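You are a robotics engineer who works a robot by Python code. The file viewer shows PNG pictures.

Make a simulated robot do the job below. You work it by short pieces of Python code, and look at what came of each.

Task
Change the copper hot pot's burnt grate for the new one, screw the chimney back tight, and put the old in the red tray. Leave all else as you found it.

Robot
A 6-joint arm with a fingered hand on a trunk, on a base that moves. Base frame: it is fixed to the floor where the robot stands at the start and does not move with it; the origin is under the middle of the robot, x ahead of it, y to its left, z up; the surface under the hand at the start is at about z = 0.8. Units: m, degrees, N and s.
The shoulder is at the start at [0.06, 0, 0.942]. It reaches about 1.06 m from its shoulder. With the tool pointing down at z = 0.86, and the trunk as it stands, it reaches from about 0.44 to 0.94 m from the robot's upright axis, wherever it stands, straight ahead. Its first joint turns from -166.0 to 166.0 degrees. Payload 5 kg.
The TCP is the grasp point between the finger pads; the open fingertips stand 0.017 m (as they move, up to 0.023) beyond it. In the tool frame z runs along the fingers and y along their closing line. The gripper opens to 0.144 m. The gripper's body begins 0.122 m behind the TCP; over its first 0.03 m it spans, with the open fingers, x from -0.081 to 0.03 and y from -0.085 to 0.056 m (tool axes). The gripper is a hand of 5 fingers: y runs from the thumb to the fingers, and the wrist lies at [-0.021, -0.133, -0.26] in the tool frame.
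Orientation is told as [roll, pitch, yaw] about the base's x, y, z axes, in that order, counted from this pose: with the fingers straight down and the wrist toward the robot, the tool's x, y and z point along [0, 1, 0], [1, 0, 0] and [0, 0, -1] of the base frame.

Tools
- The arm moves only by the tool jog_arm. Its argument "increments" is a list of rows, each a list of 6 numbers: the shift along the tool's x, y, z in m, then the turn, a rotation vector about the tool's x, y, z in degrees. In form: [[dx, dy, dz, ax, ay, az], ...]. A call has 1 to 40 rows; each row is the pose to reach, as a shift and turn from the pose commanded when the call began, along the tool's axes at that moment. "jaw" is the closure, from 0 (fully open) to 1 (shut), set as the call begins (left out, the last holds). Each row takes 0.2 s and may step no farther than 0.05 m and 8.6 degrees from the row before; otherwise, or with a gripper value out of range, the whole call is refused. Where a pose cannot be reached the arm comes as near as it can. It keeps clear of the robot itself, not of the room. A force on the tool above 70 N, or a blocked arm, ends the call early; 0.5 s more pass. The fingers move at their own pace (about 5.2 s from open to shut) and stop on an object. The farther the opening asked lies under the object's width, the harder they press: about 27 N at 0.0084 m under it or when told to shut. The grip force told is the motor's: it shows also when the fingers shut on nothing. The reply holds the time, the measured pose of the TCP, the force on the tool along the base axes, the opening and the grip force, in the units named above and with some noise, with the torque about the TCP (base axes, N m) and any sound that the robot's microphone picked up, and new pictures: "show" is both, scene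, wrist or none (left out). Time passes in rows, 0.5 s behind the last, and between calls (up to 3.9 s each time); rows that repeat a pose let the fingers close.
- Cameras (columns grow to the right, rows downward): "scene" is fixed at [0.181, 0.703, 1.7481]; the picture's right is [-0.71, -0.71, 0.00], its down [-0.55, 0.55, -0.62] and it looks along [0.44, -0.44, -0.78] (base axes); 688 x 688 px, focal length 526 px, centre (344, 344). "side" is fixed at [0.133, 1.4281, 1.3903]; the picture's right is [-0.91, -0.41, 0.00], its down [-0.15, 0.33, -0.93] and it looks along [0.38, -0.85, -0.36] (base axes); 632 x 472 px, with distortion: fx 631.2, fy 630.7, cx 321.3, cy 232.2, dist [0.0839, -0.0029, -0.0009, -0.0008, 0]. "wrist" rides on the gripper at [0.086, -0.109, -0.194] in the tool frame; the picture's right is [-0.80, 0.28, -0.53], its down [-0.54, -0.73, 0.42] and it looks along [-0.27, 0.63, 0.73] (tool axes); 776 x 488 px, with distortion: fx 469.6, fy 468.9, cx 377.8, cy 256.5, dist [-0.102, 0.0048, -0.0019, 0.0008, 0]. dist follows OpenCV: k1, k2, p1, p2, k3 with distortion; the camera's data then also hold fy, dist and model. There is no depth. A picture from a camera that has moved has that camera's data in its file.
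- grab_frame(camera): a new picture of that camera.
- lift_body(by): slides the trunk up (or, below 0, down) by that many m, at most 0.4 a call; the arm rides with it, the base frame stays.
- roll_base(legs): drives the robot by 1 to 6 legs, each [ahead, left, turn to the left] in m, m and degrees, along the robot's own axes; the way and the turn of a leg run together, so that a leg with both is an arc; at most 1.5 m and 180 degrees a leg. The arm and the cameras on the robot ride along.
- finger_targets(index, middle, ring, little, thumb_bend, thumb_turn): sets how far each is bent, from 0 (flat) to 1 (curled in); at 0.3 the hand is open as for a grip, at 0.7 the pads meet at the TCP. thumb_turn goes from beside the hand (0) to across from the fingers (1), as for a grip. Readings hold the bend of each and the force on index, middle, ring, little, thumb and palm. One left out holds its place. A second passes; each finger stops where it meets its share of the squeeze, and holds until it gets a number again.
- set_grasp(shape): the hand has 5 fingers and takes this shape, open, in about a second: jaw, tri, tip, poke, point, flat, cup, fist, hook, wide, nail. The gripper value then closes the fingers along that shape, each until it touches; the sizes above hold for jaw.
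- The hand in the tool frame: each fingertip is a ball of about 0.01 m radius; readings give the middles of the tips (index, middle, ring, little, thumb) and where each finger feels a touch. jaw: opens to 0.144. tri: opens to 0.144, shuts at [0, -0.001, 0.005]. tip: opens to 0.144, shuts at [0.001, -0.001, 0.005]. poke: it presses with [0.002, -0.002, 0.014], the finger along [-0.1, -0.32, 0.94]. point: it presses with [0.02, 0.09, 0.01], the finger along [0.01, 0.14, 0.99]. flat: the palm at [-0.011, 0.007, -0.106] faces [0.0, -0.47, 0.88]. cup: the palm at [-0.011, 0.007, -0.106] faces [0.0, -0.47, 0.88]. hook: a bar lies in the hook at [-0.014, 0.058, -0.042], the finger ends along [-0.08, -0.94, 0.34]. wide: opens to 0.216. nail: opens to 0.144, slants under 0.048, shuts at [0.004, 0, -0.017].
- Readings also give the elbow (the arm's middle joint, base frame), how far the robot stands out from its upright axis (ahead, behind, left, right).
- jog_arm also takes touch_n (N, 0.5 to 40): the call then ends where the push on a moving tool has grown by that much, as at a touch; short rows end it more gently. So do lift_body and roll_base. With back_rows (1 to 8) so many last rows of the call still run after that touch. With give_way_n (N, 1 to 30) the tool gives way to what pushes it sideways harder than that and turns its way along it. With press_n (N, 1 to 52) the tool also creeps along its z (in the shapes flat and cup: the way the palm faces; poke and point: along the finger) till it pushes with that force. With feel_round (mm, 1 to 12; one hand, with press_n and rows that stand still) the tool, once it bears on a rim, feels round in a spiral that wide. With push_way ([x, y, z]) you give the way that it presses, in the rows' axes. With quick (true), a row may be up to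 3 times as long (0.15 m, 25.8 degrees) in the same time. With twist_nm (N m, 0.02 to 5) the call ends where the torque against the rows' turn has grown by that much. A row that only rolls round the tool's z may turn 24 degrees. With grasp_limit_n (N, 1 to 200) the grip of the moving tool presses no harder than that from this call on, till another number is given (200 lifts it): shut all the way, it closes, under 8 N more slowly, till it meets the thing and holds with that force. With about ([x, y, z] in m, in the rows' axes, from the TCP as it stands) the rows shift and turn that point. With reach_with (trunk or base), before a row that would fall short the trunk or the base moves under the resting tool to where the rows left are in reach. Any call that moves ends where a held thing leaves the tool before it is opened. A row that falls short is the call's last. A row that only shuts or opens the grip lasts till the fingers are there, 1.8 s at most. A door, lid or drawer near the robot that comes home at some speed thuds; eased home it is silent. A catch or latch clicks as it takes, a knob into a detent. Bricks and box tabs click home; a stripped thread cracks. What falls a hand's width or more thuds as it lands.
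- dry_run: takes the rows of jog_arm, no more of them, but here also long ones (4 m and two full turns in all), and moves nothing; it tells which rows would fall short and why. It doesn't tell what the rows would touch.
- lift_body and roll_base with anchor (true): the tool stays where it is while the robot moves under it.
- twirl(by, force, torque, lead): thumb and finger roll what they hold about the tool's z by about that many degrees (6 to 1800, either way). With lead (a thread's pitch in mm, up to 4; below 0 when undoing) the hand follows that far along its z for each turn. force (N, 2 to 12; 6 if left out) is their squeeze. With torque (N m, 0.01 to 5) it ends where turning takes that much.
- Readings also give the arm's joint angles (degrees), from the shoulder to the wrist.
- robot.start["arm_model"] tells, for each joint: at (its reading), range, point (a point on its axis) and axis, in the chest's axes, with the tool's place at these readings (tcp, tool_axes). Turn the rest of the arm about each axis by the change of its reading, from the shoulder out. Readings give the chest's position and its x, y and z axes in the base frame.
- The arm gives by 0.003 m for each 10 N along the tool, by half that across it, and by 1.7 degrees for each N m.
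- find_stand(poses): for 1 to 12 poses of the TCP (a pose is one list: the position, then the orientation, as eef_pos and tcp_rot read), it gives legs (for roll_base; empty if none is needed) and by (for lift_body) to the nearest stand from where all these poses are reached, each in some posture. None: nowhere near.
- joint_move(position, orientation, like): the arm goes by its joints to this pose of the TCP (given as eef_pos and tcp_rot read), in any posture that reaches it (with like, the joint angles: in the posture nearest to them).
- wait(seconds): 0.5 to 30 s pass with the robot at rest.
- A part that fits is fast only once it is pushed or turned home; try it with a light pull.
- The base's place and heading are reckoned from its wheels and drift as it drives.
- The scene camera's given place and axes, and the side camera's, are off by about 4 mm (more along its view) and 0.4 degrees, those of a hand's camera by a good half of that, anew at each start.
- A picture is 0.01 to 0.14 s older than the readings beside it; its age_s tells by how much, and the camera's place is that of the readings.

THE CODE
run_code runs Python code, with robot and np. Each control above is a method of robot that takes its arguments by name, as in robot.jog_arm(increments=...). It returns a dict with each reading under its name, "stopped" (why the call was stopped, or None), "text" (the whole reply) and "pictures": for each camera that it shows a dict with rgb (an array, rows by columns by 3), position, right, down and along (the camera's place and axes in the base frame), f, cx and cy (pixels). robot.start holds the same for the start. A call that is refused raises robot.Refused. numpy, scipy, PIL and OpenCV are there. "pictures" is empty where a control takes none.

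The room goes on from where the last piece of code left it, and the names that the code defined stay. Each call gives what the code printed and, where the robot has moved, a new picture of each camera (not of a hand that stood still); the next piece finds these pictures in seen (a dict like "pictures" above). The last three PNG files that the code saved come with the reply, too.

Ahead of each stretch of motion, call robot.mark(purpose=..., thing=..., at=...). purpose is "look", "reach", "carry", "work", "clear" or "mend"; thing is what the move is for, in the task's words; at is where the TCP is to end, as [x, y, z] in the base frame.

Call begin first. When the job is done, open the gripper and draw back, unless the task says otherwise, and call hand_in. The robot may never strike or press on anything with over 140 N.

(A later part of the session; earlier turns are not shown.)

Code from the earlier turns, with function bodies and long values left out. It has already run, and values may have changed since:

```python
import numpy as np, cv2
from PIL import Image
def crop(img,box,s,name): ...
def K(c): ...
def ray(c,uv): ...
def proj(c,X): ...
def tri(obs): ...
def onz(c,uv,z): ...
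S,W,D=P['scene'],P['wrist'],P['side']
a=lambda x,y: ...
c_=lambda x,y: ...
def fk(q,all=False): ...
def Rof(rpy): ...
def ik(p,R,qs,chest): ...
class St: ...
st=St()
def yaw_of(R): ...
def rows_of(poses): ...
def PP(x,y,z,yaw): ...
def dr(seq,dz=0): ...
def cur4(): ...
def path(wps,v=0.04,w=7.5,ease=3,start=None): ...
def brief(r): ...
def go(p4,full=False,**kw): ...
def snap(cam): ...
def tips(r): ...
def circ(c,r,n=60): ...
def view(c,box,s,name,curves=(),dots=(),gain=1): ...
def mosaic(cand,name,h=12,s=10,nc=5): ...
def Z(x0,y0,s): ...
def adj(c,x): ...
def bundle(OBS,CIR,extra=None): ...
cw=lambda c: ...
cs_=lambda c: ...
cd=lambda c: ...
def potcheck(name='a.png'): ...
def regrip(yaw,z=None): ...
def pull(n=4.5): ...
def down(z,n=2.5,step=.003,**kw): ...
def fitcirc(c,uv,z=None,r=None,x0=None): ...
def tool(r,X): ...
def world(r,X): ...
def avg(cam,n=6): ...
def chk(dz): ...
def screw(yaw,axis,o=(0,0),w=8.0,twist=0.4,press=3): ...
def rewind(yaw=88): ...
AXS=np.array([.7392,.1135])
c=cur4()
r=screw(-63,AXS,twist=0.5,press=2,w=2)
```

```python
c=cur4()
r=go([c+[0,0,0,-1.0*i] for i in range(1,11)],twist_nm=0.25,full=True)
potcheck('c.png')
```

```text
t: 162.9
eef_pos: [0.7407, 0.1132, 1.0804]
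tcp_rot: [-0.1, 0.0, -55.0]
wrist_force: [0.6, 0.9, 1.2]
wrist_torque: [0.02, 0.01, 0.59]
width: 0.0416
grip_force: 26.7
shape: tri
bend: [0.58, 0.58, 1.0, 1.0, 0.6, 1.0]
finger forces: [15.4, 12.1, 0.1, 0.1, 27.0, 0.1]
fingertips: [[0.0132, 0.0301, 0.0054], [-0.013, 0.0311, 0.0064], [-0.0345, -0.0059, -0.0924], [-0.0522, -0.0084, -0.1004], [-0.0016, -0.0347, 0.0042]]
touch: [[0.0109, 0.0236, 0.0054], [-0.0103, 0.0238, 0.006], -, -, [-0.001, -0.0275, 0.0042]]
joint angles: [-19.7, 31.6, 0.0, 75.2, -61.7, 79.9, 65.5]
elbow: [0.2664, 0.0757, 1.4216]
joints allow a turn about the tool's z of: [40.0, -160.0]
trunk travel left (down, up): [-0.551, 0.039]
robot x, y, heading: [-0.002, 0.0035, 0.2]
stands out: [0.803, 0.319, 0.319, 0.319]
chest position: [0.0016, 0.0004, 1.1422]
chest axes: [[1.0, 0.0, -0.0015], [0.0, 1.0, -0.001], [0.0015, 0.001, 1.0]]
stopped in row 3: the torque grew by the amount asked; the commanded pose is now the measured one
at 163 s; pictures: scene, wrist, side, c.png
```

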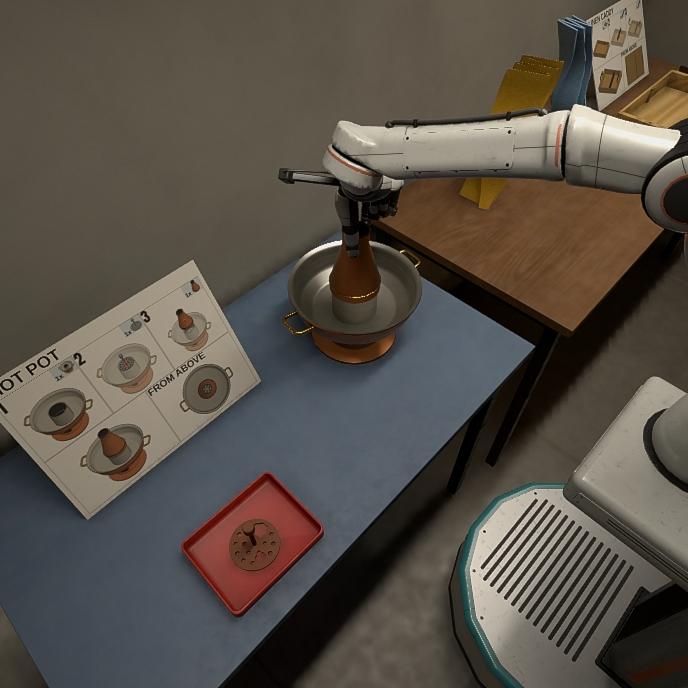

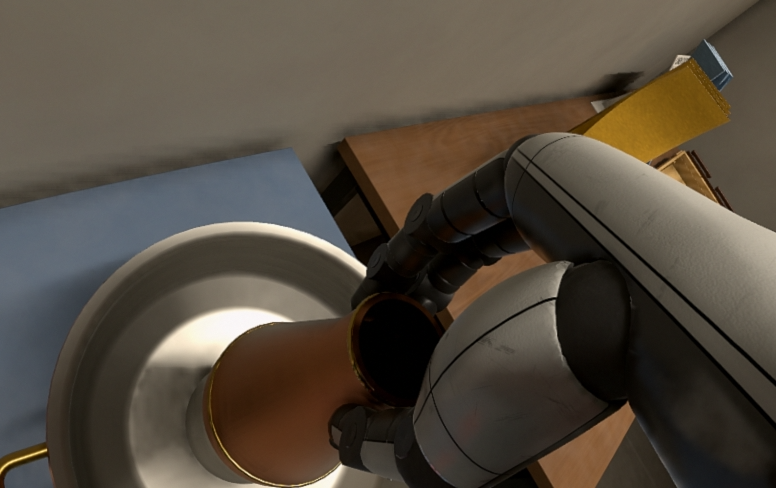

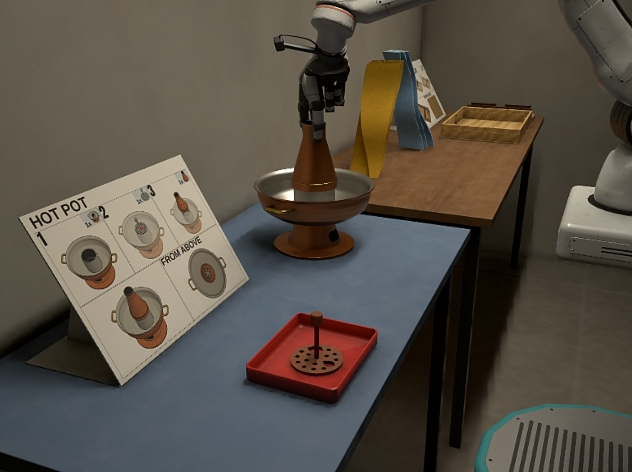

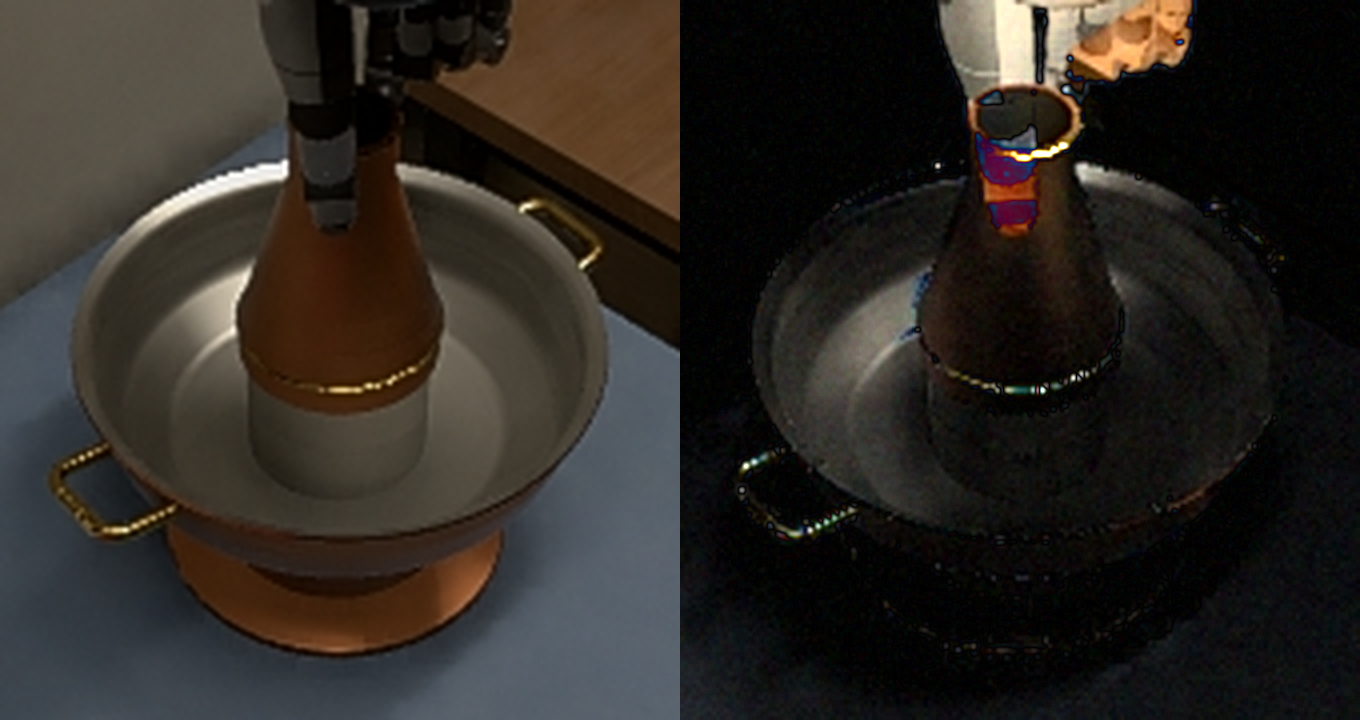

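```python
robot.mark(purpose='clear',thing='chimney',at=[0.60,-0.06,1.24])
c=cur4()
r=go([c],jaw=0.5)
p=path([(c[0],c[1],1.15,c[3]),(c[0]-.01,c[1]-.01,1.22,-50),(.60,-.06,1.24,-35)],v=0.03,ease=4)
t=robot.dry_run(increments=rows_of([PP(*x) for x in p]))['text'];print(len(p),t)
if t.startswith('every') and r['grip_force']<2: r=go(p,jaw=0.0,full=True)
SF=avg('scene');DF=avg('side')
Image.fromarray(np.clip(3*np.abs(SF['rgb'].astype(int)-S['rgb']),0,255).astype(np.uint8)).save('a.png')
Image.fromarray(np.hstack([np.array(Image.fromarray(x['rgb']).crop((245,110,385,270)).resize((700,800),Image.LANCZOS)) for x in (D,DF)])).save('b.png')
print([l for x in st.log for l in x['text'].split('\n') if any(w in l.lower() for w in ('sound','thud','crack','click','heard'))])
```

```text
t 163.6 | stopped None | eef_pos [0.7405, 0.1128, 1.0804] | tcp_rot [-0.2, 0.0, -55.8] | wrist_force [-1.1, 0.6, -0.4] | wrist_torque [-0.02, -0.04, 0.02] | width 0.0468 | grip_force 0.0 | finger forces [0.2, 0.1, 0.1, 0.1, 0.5, 0.0] | 
15 every row is in reach
fingertips at the last pose, as now bent (base frame): [[0.634, -0.068, 1.234], [0.619, -0.089, 1.234], [0.572, -0.083, 1.333], [0.56, -0.096, 1.34], [0.566, -0.036, 1.236]]
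t: 167.2
eef_pos: [0.5992, -0.0588, 1.2402]
tcp_rot: [0.3, -0.1, -35.7]
wrist_force: [-0.6, 0.7, 0.0]
wrist_torque: [0.0, 0.01, 0.0]
width: 0.1347
grip_force: 0.1
shape: tri
bend: [0.31, 0.3, 0.95, 0.96, 0.34, 0.97]
finger forces: [0.0, 0.0, 0.1, 0.0, 0.1, 0.0]
fingertips: [[0.0127, 0.0806, 0.0044], [-0.0118, 0.08, 0.0054], [-0.0349, -0.0099, -0.0781], [-0.0509, -0.0117, -0.088], [-0.0002, -0.0825, 0.0023]]
joint angles: [-0.1, -5.6, 0.0, 100.7, -42.9, 65.5, 27.0]
elbow: [0.0654, 0.0001, 1.5]
joints allow a turn about the tool's z of: [90.0, -140.0]
trunk travel left (down, up): [-0.551, 0.039]
robot x, y, heading: [-0.002, 0.0035, 0.2]
stands out: [0.688, 0.319, 0.319, 0.319]
chest position: [0.001, 0.0002, 1.1429]
chest axes: [[1.0, 0.0, -0.0006], [0.0, 1.0, -0.0003], [0.0006, 0.0003, 1.0]]
[]
at 169 s; pictures: scene, wrist, side, a.png, b.png
```

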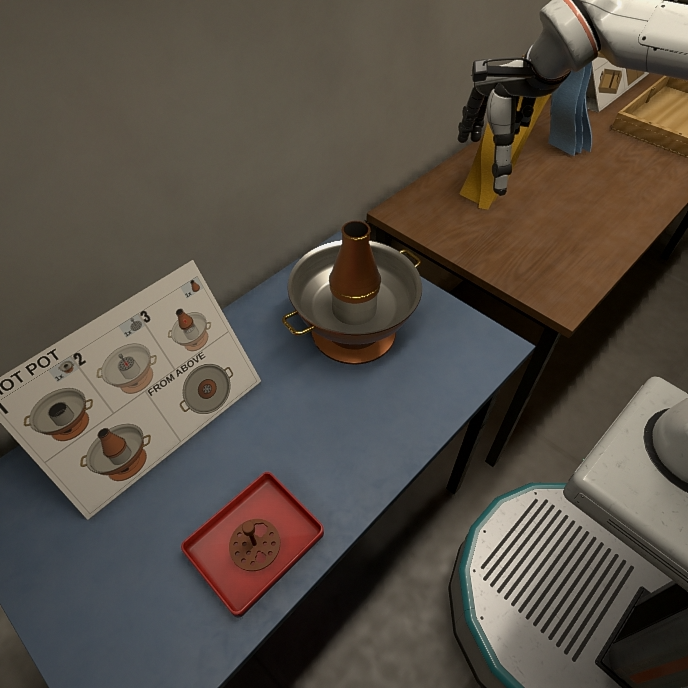

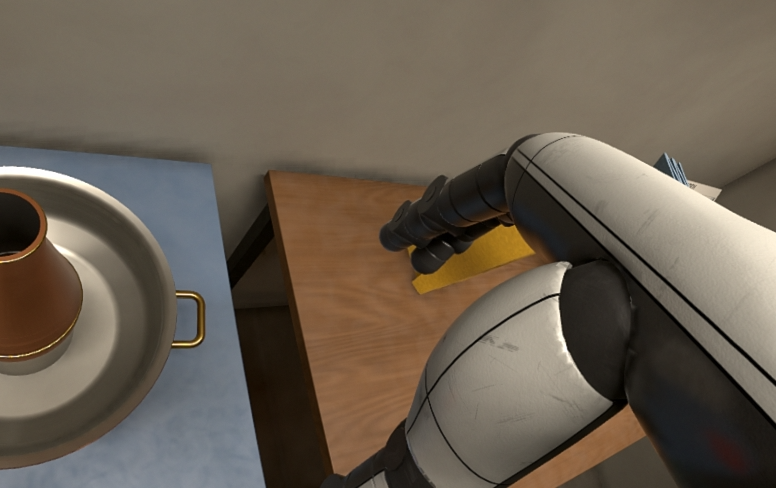

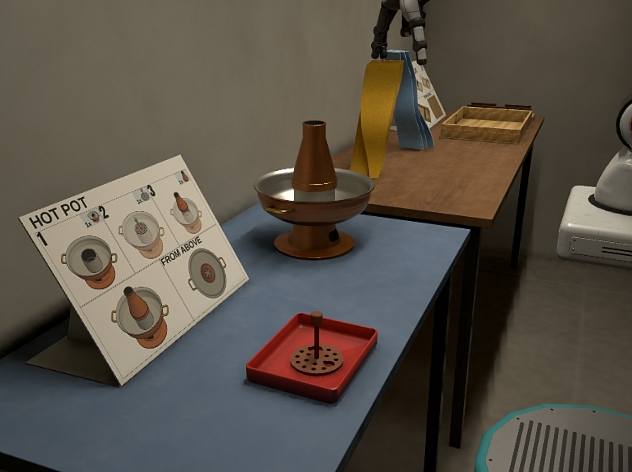

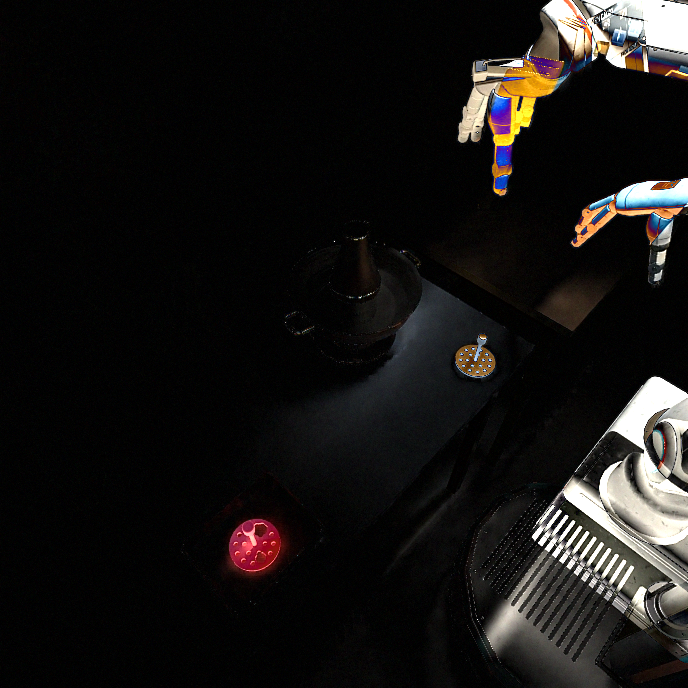

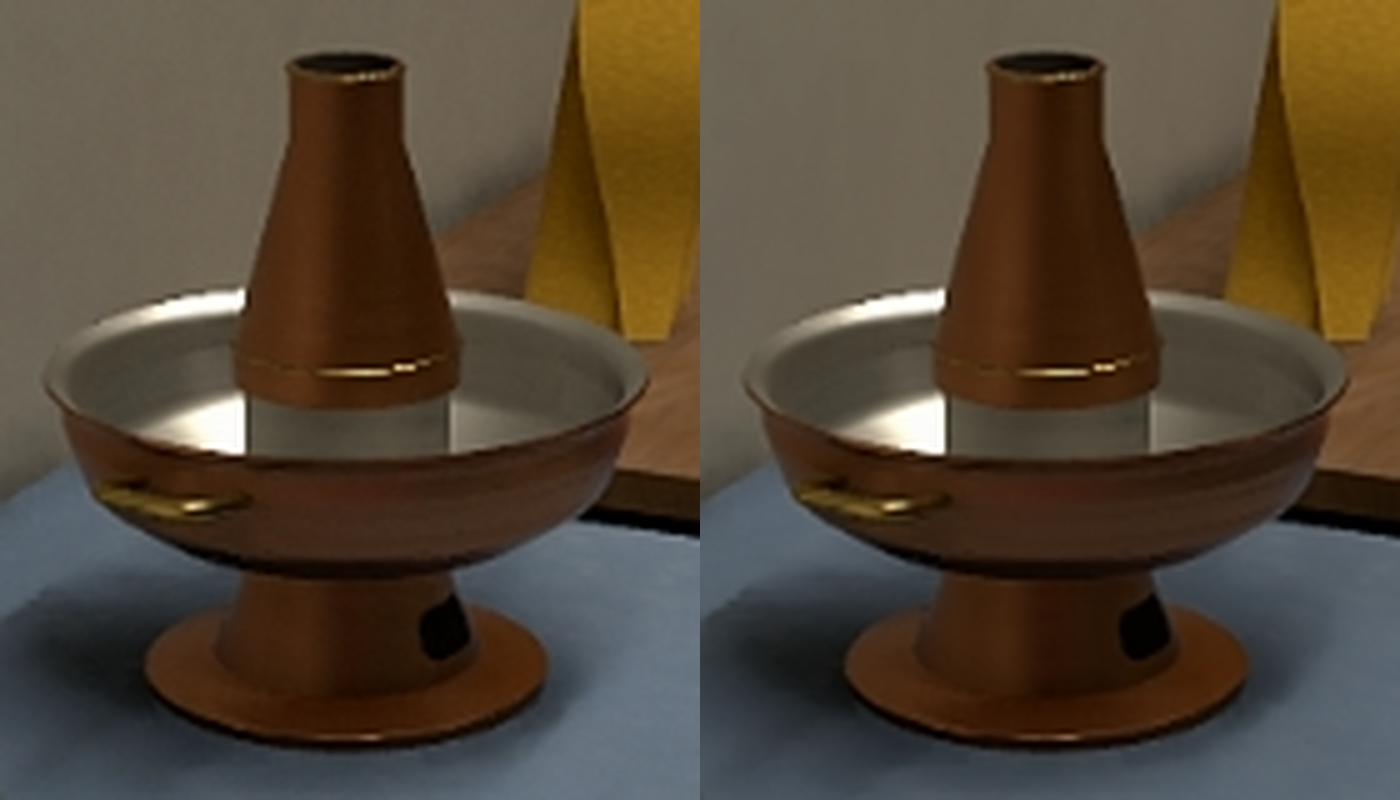

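Request:
hand_in()

```text
Handed in.
```

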